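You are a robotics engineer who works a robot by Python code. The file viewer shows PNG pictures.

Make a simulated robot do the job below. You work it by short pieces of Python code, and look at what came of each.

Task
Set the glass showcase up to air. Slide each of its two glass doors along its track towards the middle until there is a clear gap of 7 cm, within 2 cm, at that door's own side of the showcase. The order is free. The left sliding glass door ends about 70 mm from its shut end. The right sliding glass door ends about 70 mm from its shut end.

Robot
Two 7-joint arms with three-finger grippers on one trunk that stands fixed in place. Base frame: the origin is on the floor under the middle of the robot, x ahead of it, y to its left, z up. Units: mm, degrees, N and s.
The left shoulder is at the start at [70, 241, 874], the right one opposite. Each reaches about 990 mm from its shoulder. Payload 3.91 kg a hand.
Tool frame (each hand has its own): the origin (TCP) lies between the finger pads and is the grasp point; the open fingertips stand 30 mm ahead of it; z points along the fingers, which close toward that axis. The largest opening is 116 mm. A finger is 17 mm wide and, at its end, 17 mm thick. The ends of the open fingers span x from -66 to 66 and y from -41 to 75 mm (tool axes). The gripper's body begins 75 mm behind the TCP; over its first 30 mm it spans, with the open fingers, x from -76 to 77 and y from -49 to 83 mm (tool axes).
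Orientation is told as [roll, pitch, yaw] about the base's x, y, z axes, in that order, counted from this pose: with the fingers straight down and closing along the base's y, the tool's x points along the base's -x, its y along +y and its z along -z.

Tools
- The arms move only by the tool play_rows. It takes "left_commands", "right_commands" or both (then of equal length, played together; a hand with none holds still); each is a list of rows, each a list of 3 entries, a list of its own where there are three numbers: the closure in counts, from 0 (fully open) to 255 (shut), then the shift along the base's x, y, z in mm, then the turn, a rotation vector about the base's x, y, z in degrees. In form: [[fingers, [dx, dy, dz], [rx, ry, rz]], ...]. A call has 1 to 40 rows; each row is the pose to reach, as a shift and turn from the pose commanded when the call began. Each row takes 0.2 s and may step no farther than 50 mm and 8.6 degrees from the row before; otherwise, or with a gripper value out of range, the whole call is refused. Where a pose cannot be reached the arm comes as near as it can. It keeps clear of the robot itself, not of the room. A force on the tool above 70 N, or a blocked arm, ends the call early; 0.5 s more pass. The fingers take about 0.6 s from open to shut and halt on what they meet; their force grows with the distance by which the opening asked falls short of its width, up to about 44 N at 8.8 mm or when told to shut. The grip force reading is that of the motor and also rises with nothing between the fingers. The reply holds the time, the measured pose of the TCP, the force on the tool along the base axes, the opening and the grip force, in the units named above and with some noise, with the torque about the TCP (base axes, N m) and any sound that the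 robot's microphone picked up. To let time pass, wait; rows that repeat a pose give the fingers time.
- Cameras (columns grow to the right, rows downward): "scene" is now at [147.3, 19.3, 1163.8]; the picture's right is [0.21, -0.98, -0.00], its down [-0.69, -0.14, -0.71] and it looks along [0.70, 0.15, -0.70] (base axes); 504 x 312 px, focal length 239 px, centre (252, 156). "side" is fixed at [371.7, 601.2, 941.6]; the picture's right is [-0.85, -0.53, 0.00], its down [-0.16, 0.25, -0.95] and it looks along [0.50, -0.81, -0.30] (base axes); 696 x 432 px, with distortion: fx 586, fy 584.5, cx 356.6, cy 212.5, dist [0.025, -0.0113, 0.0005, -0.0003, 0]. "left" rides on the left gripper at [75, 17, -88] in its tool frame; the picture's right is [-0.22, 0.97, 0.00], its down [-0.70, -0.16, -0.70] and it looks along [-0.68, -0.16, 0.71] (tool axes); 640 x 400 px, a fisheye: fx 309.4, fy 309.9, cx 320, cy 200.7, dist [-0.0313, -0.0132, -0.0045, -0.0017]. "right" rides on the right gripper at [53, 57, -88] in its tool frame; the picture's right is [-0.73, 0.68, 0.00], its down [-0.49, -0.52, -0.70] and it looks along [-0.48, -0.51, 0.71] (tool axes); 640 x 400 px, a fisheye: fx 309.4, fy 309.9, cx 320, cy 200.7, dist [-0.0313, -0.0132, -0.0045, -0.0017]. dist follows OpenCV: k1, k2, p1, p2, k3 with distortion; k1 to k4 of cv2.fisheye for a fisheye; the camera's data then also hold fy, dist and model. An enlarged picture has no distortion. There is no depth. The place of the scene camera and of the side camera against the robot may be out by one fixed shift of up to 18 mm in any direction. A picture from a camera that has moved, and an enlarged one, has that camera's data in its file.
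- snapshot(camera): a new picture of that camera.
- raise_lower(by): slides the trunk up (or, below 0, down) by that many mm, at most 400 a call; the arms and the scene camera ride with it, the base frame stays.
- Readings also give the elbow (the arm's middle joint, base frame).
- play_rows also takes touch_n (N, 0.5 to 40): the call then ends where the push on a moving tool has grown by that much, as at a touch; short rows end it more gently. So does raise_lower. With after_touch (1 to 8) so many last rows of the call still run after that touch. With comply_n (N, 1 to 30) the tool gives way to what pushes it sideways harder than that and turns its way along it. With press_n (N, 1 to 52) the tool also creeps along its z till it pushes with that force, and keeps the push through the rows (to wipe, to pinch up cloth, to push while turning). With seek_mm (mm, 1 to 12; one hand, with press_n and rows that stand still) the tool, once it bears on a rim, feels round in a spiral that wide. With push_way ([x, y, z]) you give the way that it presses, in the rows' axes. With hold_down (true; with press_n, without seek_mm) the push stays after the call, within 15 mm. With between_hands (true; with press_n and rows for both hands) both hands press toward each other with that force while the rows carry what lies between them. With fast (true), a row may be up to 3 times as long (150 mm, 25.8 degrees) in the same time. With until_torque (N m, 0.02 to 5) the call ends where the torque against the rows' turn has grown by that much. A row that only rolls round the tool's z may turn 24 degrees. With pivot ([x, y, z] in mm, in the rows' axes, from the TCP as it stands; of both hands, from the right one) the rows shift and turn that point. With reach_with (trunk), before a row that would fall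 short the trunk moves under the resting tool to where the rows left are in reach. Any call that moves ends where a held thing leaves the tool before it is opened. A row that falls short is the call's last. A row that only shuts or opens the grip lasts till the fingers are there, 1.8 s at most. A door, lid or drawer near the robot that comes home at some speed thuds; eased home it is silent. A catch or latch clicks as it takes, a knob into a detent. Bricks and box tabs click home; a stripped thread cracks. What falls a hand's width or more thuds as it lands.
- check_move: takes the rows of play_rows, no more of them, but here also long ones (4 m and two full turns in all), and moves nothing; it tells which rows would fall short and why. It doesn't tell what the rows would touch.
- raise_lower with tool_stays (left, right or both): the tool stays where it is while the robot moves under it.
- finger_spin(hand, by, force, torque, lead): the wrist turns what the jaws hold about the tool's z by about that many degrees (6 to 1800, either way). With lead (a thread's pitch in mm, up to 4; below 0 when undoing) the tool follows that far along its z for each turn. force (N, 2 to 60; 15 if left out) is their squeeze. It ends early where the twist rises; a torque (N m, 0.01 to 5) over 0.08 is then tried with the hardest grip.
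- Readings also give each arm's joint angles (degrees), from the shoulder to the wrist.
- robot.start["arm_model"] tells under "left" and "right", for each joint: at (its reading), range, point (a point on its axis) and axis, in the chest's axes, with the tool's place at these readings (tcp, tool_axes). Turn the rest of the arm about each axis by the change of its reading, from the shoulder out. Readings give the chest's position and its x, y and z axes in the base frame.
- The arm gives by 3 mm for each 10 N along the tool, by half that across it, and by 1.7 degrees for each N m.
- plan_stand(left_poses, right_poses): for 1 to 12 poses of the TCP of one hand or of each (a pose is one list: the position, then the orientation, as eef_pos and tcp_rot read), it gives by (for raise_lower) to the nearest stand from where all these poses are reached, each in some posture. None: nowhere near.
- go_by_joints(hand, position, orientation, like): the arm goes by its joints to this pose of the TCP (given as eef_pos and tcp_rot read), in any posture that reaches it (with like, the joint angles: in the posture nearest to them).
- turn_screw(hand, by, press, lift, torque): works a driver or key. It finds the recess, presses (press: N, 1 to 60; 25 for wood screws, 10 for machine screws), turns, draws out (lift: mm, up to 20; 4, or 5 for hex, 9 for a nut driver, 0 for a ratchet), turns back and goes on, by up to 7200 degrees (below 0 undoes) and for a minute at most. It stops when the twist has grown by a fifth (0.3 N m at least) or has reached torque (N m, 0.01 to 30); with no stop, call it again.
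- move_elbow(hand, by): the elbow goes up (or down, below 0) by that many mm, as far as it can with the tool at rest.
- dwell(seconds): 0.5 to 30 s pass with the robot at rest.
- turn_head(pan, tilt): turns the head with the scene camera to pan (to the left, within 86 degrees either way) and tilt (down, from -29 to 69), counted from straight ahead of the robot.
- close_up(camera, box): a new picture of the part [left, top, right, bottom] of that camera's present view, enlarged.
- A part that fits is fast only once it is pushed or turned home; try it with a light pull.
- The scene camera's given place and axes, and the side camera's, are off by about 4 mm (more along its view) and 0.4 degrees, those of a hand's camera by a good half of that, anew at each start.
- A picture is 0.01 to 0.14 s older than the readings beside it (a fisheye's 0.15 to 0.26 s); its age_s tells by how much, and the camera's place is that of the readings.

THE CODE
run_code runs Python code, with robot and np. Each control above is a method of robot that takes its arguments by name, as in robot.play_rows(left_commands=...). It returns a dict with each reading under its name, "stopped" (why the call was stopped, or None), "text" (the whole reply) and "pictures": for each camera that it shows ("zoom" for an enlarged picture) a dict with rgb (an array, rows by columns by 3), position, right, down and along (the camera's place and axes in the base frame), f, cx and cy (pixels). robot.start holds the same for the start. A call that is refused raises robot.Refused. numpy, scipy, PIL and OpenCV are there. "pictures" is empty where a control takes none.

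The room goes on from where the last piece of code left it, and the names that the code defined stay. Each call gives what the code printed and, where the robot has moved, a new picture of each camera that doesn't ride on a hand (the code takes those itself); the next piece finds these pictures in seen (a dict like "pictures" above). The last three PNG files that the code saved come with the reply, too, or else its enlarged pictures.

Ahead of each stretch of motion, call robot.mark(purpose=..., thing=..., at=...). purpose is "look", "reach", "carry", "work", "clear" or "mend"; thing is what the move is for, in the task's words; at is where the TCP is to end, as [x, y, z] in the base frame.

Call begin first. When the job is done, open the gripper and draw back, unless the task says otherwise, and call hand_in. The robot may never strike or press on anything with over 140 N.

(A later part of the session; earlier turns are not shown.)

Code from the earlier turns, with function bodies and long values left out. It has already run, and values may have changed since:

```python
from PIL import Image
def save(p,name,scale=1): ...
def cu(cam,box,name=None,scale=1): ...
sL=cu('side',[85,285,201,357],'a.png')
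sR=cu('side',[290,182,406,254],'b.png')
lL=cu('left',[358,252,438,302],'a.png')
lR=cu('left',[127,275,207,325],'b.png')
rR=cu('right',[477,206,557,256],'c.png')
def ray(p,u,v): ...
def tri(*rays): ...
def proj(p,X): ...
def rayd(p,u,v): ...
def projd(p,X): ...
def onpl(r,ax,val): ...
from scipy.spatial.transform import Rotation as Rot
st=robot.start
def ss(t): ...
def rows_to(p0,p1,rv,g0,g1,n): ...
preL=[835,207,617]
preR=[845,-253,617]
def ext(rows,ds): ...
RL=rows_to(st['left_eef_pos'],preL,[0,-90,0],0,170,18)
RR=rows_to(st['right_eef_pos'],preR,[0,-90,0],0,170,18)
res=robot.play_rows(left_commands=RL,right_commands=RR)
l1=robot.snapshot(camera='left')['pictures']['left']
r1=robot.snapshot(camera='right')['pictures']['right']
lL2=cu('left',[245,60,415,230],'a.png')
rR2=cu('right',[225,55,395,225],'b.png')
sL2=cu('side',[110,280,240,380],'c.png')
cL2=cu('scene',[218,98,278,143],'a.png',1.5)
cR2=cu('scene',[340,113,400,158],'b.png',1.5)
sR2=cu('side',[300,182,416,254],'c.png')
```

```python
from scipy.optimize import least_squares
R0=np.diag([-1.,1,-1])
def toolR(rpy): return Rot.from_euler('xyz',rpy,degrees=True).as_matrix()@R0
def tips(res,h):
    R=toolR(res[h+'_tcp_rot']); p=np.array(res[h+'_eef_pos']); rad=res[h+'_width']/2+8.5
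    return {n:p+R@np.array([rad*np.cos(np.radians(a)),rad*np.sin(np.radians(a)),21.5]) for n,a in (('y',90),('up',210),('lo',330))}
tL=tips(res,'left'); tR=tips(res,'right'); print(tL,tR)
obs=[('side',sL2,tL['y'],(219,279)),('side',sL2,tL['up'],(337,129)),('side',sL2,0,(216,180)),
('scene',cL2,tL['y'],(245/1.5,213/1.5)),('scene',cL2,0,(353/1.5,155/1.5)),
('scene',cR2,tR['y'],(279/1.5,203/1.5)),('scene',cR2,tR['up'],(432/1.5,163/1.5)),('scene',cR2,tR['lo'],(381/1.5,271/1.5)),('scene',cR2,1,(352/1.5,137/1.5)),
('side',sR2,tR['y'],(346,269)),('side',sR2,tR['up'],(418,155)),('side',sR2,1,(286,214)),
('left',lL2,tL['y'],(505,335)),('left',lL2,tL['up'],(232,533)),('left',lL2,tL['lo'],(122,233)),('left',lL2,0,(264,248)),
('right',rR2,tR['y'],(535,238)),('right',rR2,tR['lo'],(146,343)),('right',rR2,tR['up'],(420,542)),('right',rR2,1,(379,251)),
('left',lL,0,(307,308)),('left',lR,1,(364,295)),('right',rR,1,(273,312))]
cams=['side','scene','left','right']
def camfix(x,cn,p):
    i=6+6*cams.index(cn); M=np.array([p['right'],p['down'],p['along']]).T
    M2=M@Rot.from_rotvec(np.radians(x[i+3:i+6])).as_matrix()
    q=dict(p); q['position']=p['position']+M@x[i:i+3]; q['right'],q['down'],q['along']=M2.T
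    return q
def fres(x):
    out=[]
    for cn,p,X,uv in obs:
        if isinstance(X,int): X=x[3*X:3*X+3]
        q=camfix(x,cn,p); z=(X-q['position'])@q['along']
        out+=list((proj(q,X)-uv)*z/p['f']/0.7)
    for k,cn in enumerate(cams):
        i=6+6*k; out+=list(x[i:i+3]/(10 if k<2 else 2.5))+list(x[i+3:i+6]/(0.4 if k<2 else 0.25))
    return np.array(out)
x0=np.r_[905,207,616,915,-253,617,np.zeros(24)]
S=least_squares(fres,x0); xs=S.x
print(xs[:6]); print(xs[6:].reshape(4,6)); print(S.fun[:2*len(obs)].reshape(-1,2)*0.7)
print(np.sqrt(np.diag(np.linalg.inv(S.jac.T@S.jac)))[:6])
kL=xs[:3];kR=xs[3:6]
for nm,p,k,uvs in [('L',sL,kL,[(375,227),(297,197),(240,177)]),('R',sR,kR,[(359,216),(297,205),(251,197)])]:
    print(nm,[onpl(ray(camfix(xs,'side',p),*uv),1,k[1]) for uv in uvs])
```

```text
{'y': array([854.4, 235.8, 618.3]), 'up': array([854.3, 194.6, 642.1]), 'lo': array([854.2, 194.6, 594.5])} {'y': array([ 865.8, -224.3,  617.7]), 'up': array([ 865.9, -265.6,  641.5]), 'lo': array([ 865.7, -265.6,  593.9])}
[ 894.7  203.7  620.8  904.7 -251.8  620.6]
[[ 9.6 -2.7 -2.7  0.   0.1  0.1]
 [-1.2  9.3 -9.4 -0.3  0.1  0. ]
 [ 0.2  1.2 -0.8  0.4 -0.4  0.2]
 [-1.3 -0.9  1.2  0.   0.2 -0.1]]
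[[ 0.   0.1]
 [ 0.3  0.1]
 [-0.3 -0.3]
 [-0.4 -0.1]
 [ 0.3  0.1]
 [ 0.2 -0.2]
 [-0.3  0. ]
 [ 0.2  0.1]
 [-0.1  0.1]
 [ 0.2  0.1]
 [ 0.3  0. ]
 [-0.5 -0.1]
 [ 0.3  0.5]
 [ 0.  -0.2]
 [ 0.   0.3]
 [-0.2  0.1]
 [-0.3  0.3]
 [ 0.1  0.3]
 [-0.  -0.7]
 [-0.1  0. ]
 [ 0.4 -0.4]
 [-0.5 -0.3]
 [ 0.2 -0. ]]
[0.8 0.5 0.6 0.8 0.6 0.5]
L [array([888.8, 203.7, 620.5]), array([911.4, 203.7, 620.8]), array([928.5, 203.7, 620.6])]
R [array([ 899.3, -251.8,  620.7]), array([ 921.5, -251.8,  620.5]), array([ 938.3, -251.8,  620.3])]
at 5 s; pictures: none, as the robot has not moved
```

```python
gL=np.array([876.5,203.7,620.8]); gR=np.array([886.5,-251.8,620.6])
def inrows(p0,p1,g0,g1,n=8):
    d=np.array(p1)-np.array(p0); out=[]
    for i in range(1,n+1):
        a=i/n; b=ss(min(1,2*a))
        out.append([int(round(g0+(g1-g0)*min(1,i))),[float(d[0]*a),float(d[1]*b),float(d[2]*b)],[0,0,0]])
    return out
robot.mark(purpose='reach',thing='knobs of the left and right sliding glass doors',at=gL.tolist())
res2=robot.play_rows(left_commands=inrows(res['left_eef_pos'],gL,170,180),right_commands=inrows(res['right_eef_pos'],gR,170,180),touch_n=6)
def brief(r):
    print('t',r['time_s'],'stopped',r['stopped'])
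    for h in ('left','right'): print(h,r[h+'_eef_pos'],r[h+'_wrist_force'],r[h+'_wrist_torque'],r[h+'_width'],r[h+'_grip_force'])
    print([x for x in r['text'].splitlines() if 'sound' in x or 'heard' in x])
brief(res2)
if not res2['stopped']:
    res3=robot.play_rows(left_commands=[[222,[0,0,0],[0,0,0]]],right_commands=[[222,[0,0,0],[0,0,0]]])
    brief(res3)
cu('left',[235,80,405,250],'a.png');cu('right',[235,80,405,250],'b.png');z=cu('side',[90,270,220,370],'c.png')
```

```text
t 7.4 stopped None
left [876.2, 204.2, 622.2] [-0.2, 1.5, -0.1] [-0.01, -0.01, 0.01] 34.2 0.0
right [886.9, -253.2, 621.3] [0.1, 0.1, -0.1] [0.02, -0.01, 0.02] 33.8 0.0
[]
t 8.7 stopped None
left [877.3, 203.7, 620.2] [0.8, -2.6, -0.4] [0.01, 0.03, 0.08] 21.6 26.2
right [886.0, -251.5, 618.6] [-0.7, 3.9, -0.2] [0.27, -0.03, -0.01] 21.3 31.9
[]
at 9 s; pictures: scene, side, a.png, b.png, c.png
```

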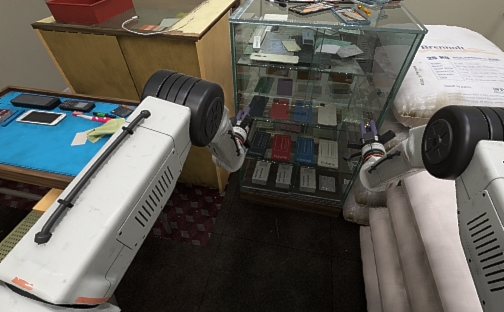

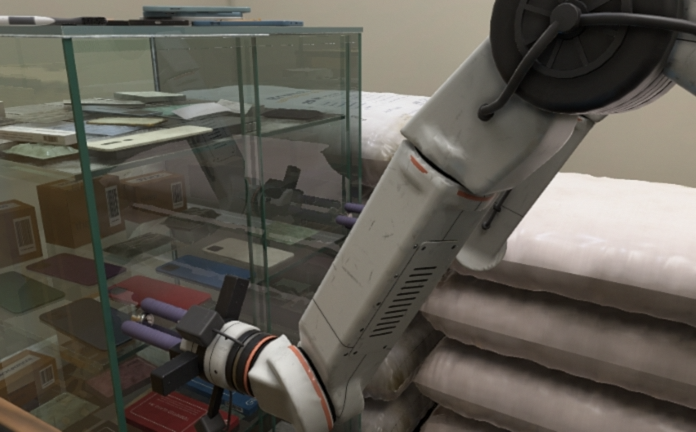

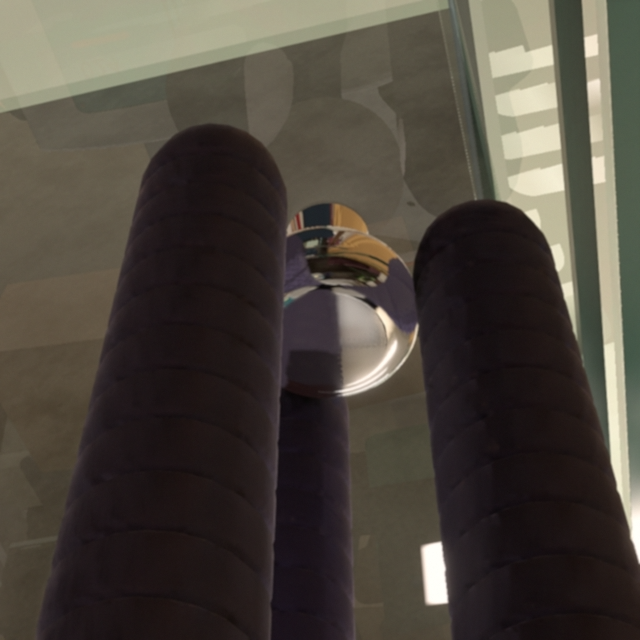

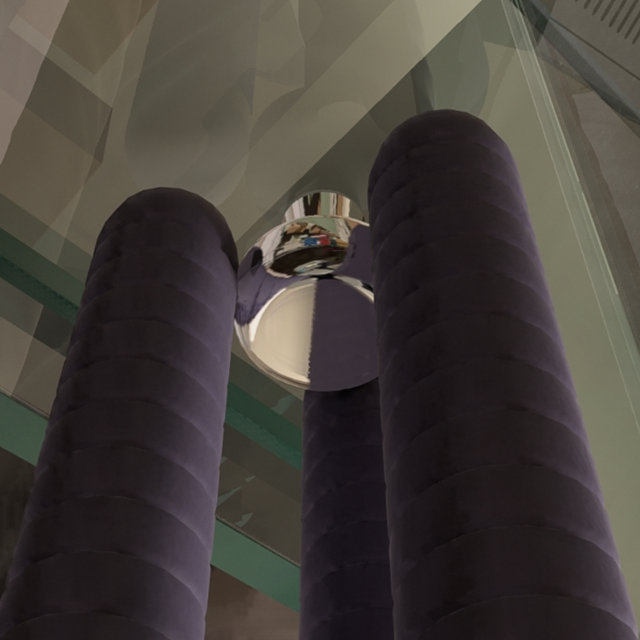

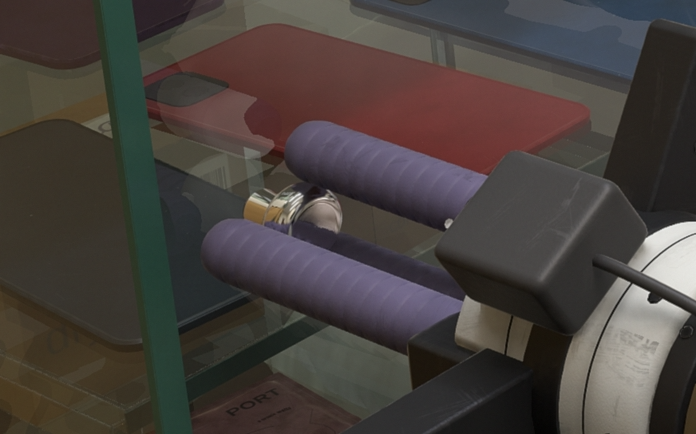

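```python
robot.mark(purpose='work',thing='left and right sliding glass doors',at=[876.5,133.7,620.8])
n=14
res4=robot.play_rows(left_commands=[[222,[0,-70*i/n,0],[0,0,0]] for i in range(1,n+1)],right_commands=[[222,[0,70.5*i/n,0],[0,0,0]] for i in range(1,n+1)],touch_n=22)
brief(res4)
c4=cu('scene',[225,0,445,215],'a.png',2); s4=cu('side',[40,10,400,400],'b.png',1.5)
```

```text
t 12.0 stopped None
left [875.8, 135.8, 620.5] [-0.5, 4.2, -1.2] [0.04, 0.02, 0.23] 21.6 26.0
right [886.9, -185.8, 620.2] [1.1, -3.8, -0.1] [-0.02, 0.05, -0.21] 21.6 26.7
[]
at 12 s; pictures: scene, side, a.png, b.png
```

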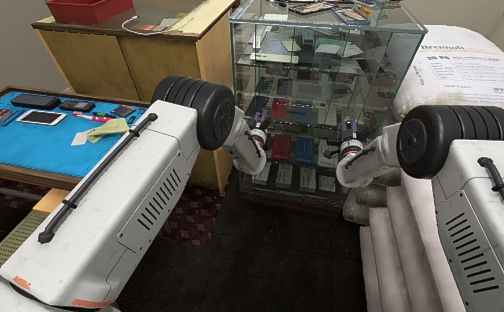

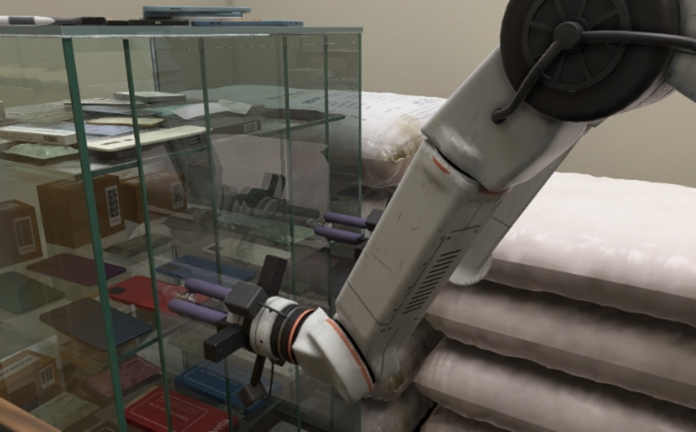

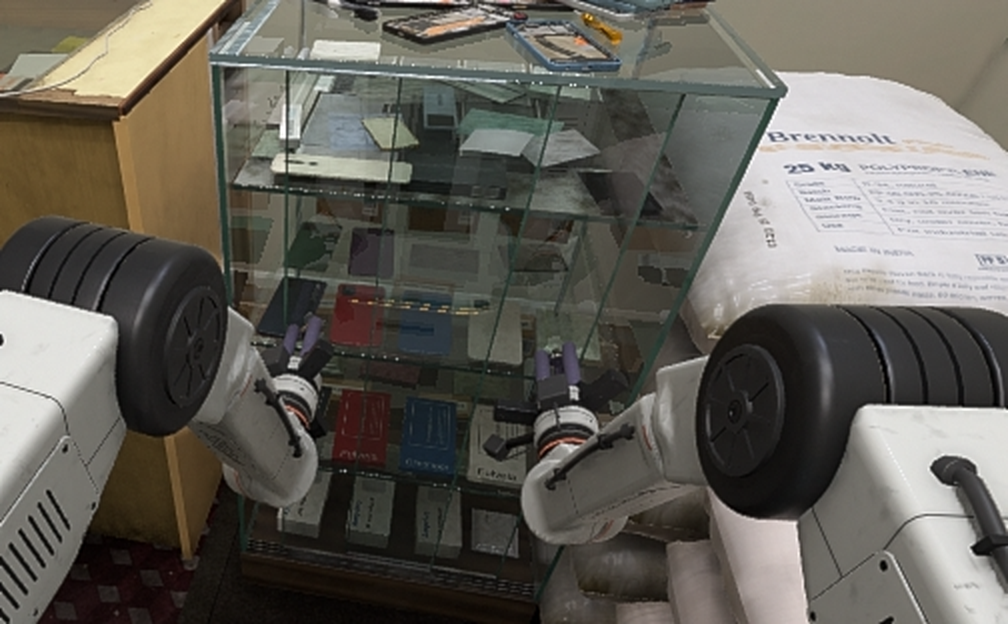

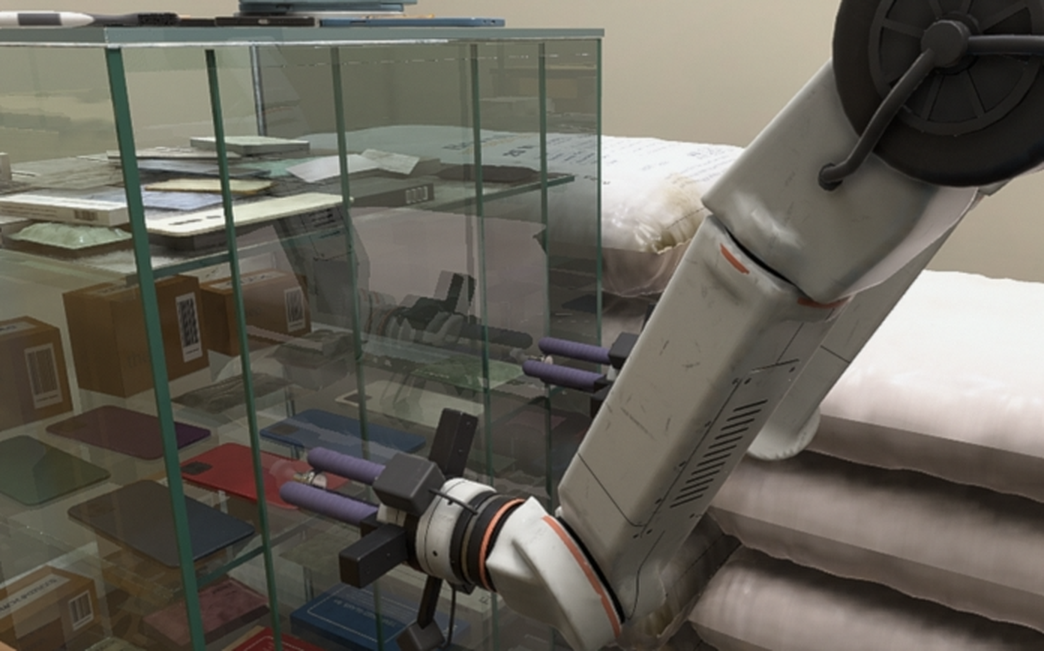

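```python
q=camfix(xs,'scene',c4)
for nm,uv,x in [('L door edge',(289,100),914),('L panel',(220,100),905),('R door edge',(668,135),924),('R panel',(757,135),905)]:
    print(nm,onpl(ray(q,uv[0]/2,uv[1]/2),0,x))
sL5=cu('side',[130,262,246,334],'a.png'); sR5=cu('side',[270,190,386,262],'b.png')
from PIL import ImageDraw
for p,f,k,sg in ((sL5,'a.png',[911.4,203.7,620.8],-1),(sR5,'b.png',[921.5,-251.8,620.5],1)):
    im=Image.open(f);d=ImageDraw.Draw(im)
    for t in (50,60,70,80,90):
        u,v=proj(camfix(xs,'side',p),np.array(k)+[0,sg*t,0]); d.ellipse([u-2,v-2,u+2,v+2],fill='yellow'); d.text((u-6,v-16),str(t),fill='yellow'); print(t,round(u),round(v))
    im.save(f)
```

```text
L door edge [914.  168.6 904.5]
L panel [905.  242.6 902.4]
R door edge [ 924.  -219.2  893.9]
R panel [ 905.  -292.   906.3]
50 229 238
60 266 220
70 303 203
80 339 185
90 374 168
50 323 202
60 304 211
70 284 220
80 263 230
90 243 240
at 12 s; pictures: a.png, b.png
```

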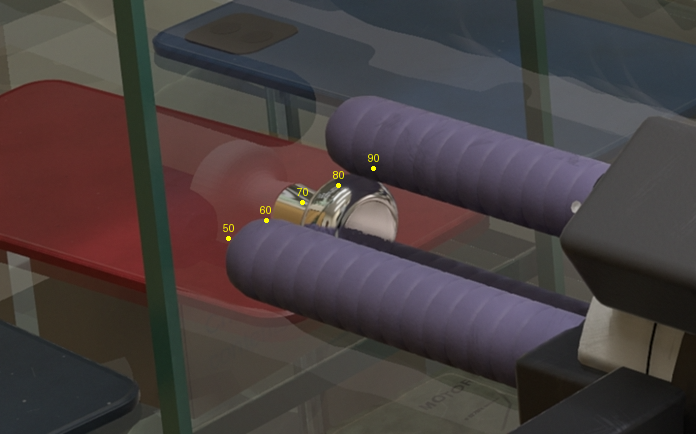

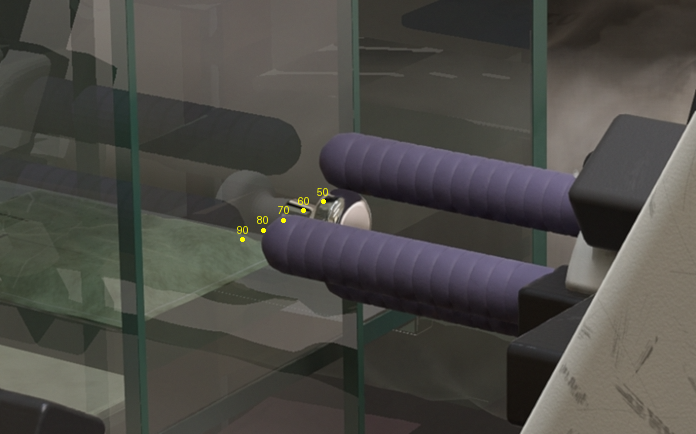

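```python
robot.mark(purpose='clear',thing='left and right sliding glass doors',at=[746.5,133.7,620.8])
rows=[[160,[0,0,0],[0,0,0]]]
n=8
for i in range(1,n+1):
    s=ss(i/n); rows.append([int(round(160*(1-s))),[-130*s,0,0],[0,0,0]])
res5=robot.play_rows(left_commands=rows,right_commands=rows)
brief(res5)
c5=cu('scene',[225,0,445,215],'c.png',2)
sL5=cu('side',[130,262,246,334],'a.png'); sR5=cu('side',[270,190,386,262],'b.png')
for p,f,k,sg in ((sL5,'a.png',[911.4,203.7,620.8],-1),(sR5,'b.png',[921.5,-251.8,620.5],1)):
    im=Image.open(f);d=ImageDraw.Draw(im)
    for t in (50,60,70,80,90):
        u,v=proj(camfix(xs,'side',p),np.array(k)+[0,sg*t,0]); d.ellipse([u-2,v-2,u+2,v+2],fill='yellow'); d.text((u-6,v-16),str(t),fill='yellow')
    im.save(f)
```

```text
t 14.5 stopped None
left [746.5, 133.1, 621.2] [0.3, -0.8, -0.2] [0.0, -0.03, -0.04] 116.1 0.1
right [757.1, -180.5, 621.6] [0.4, 0.4, 0.0] [0.02, -0.03, 0.02] 116.0 0.0
[]
at 14 s; pictures: scene, side, c.png, a.png, b.png
```

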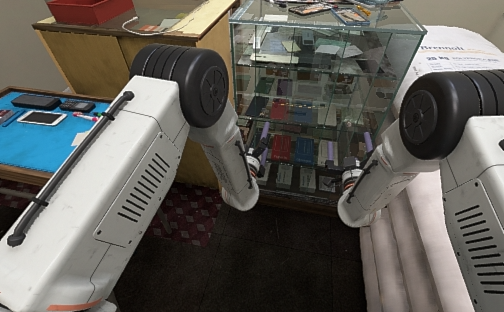

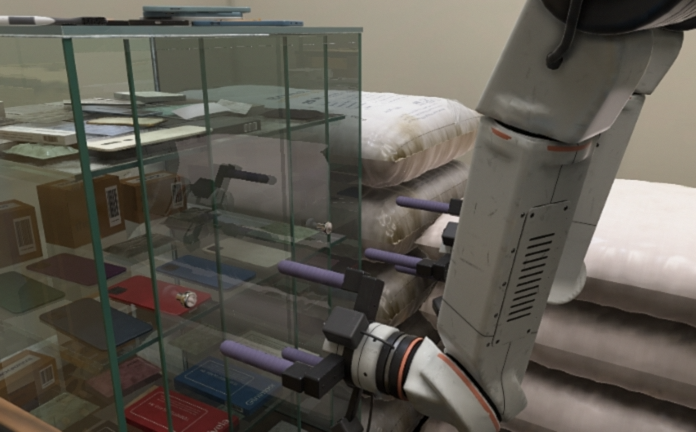

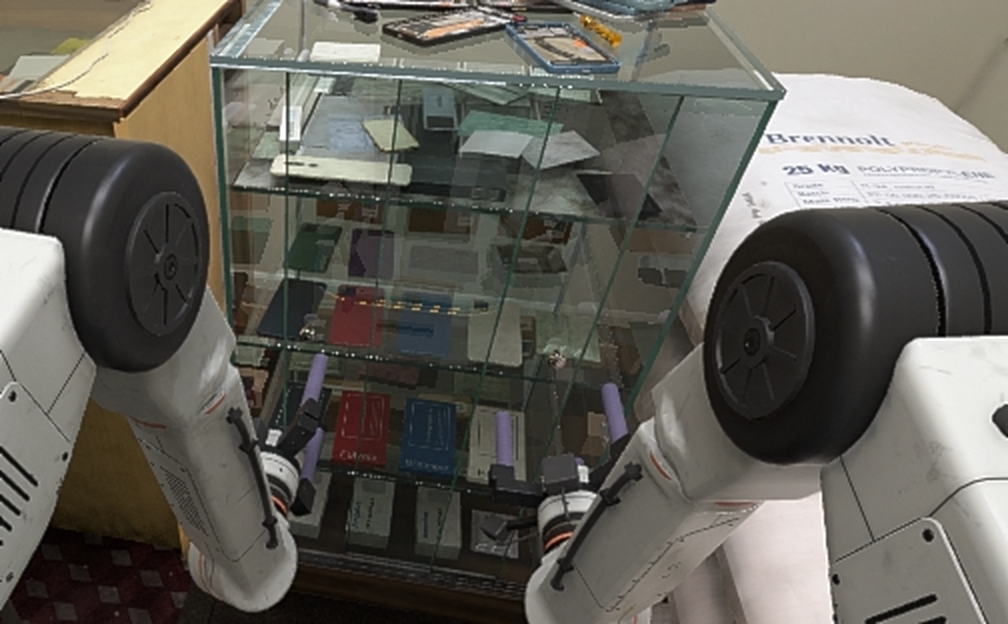

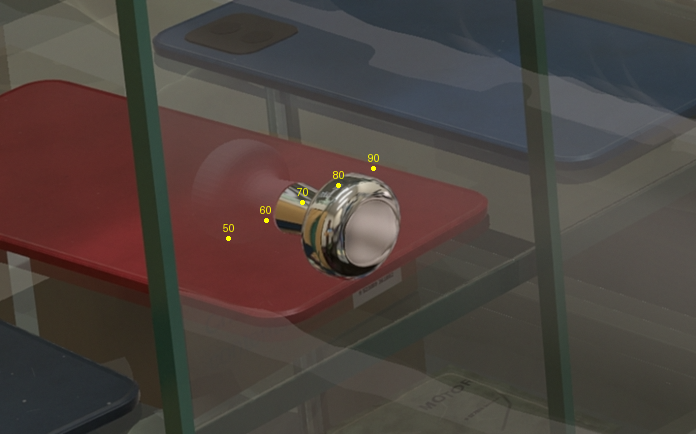

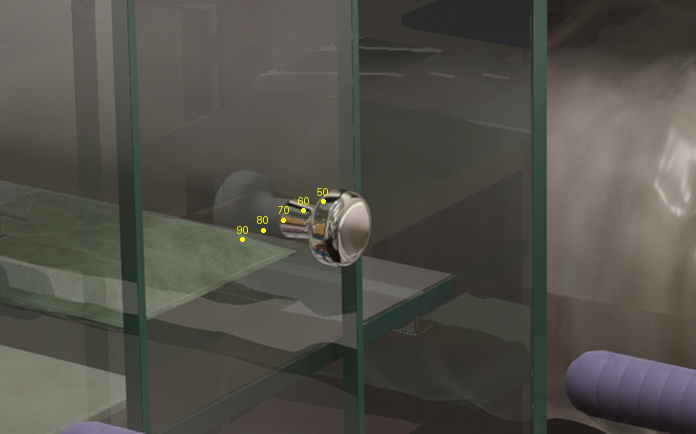

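Request:
hand_in()

```text
Handed in.
```

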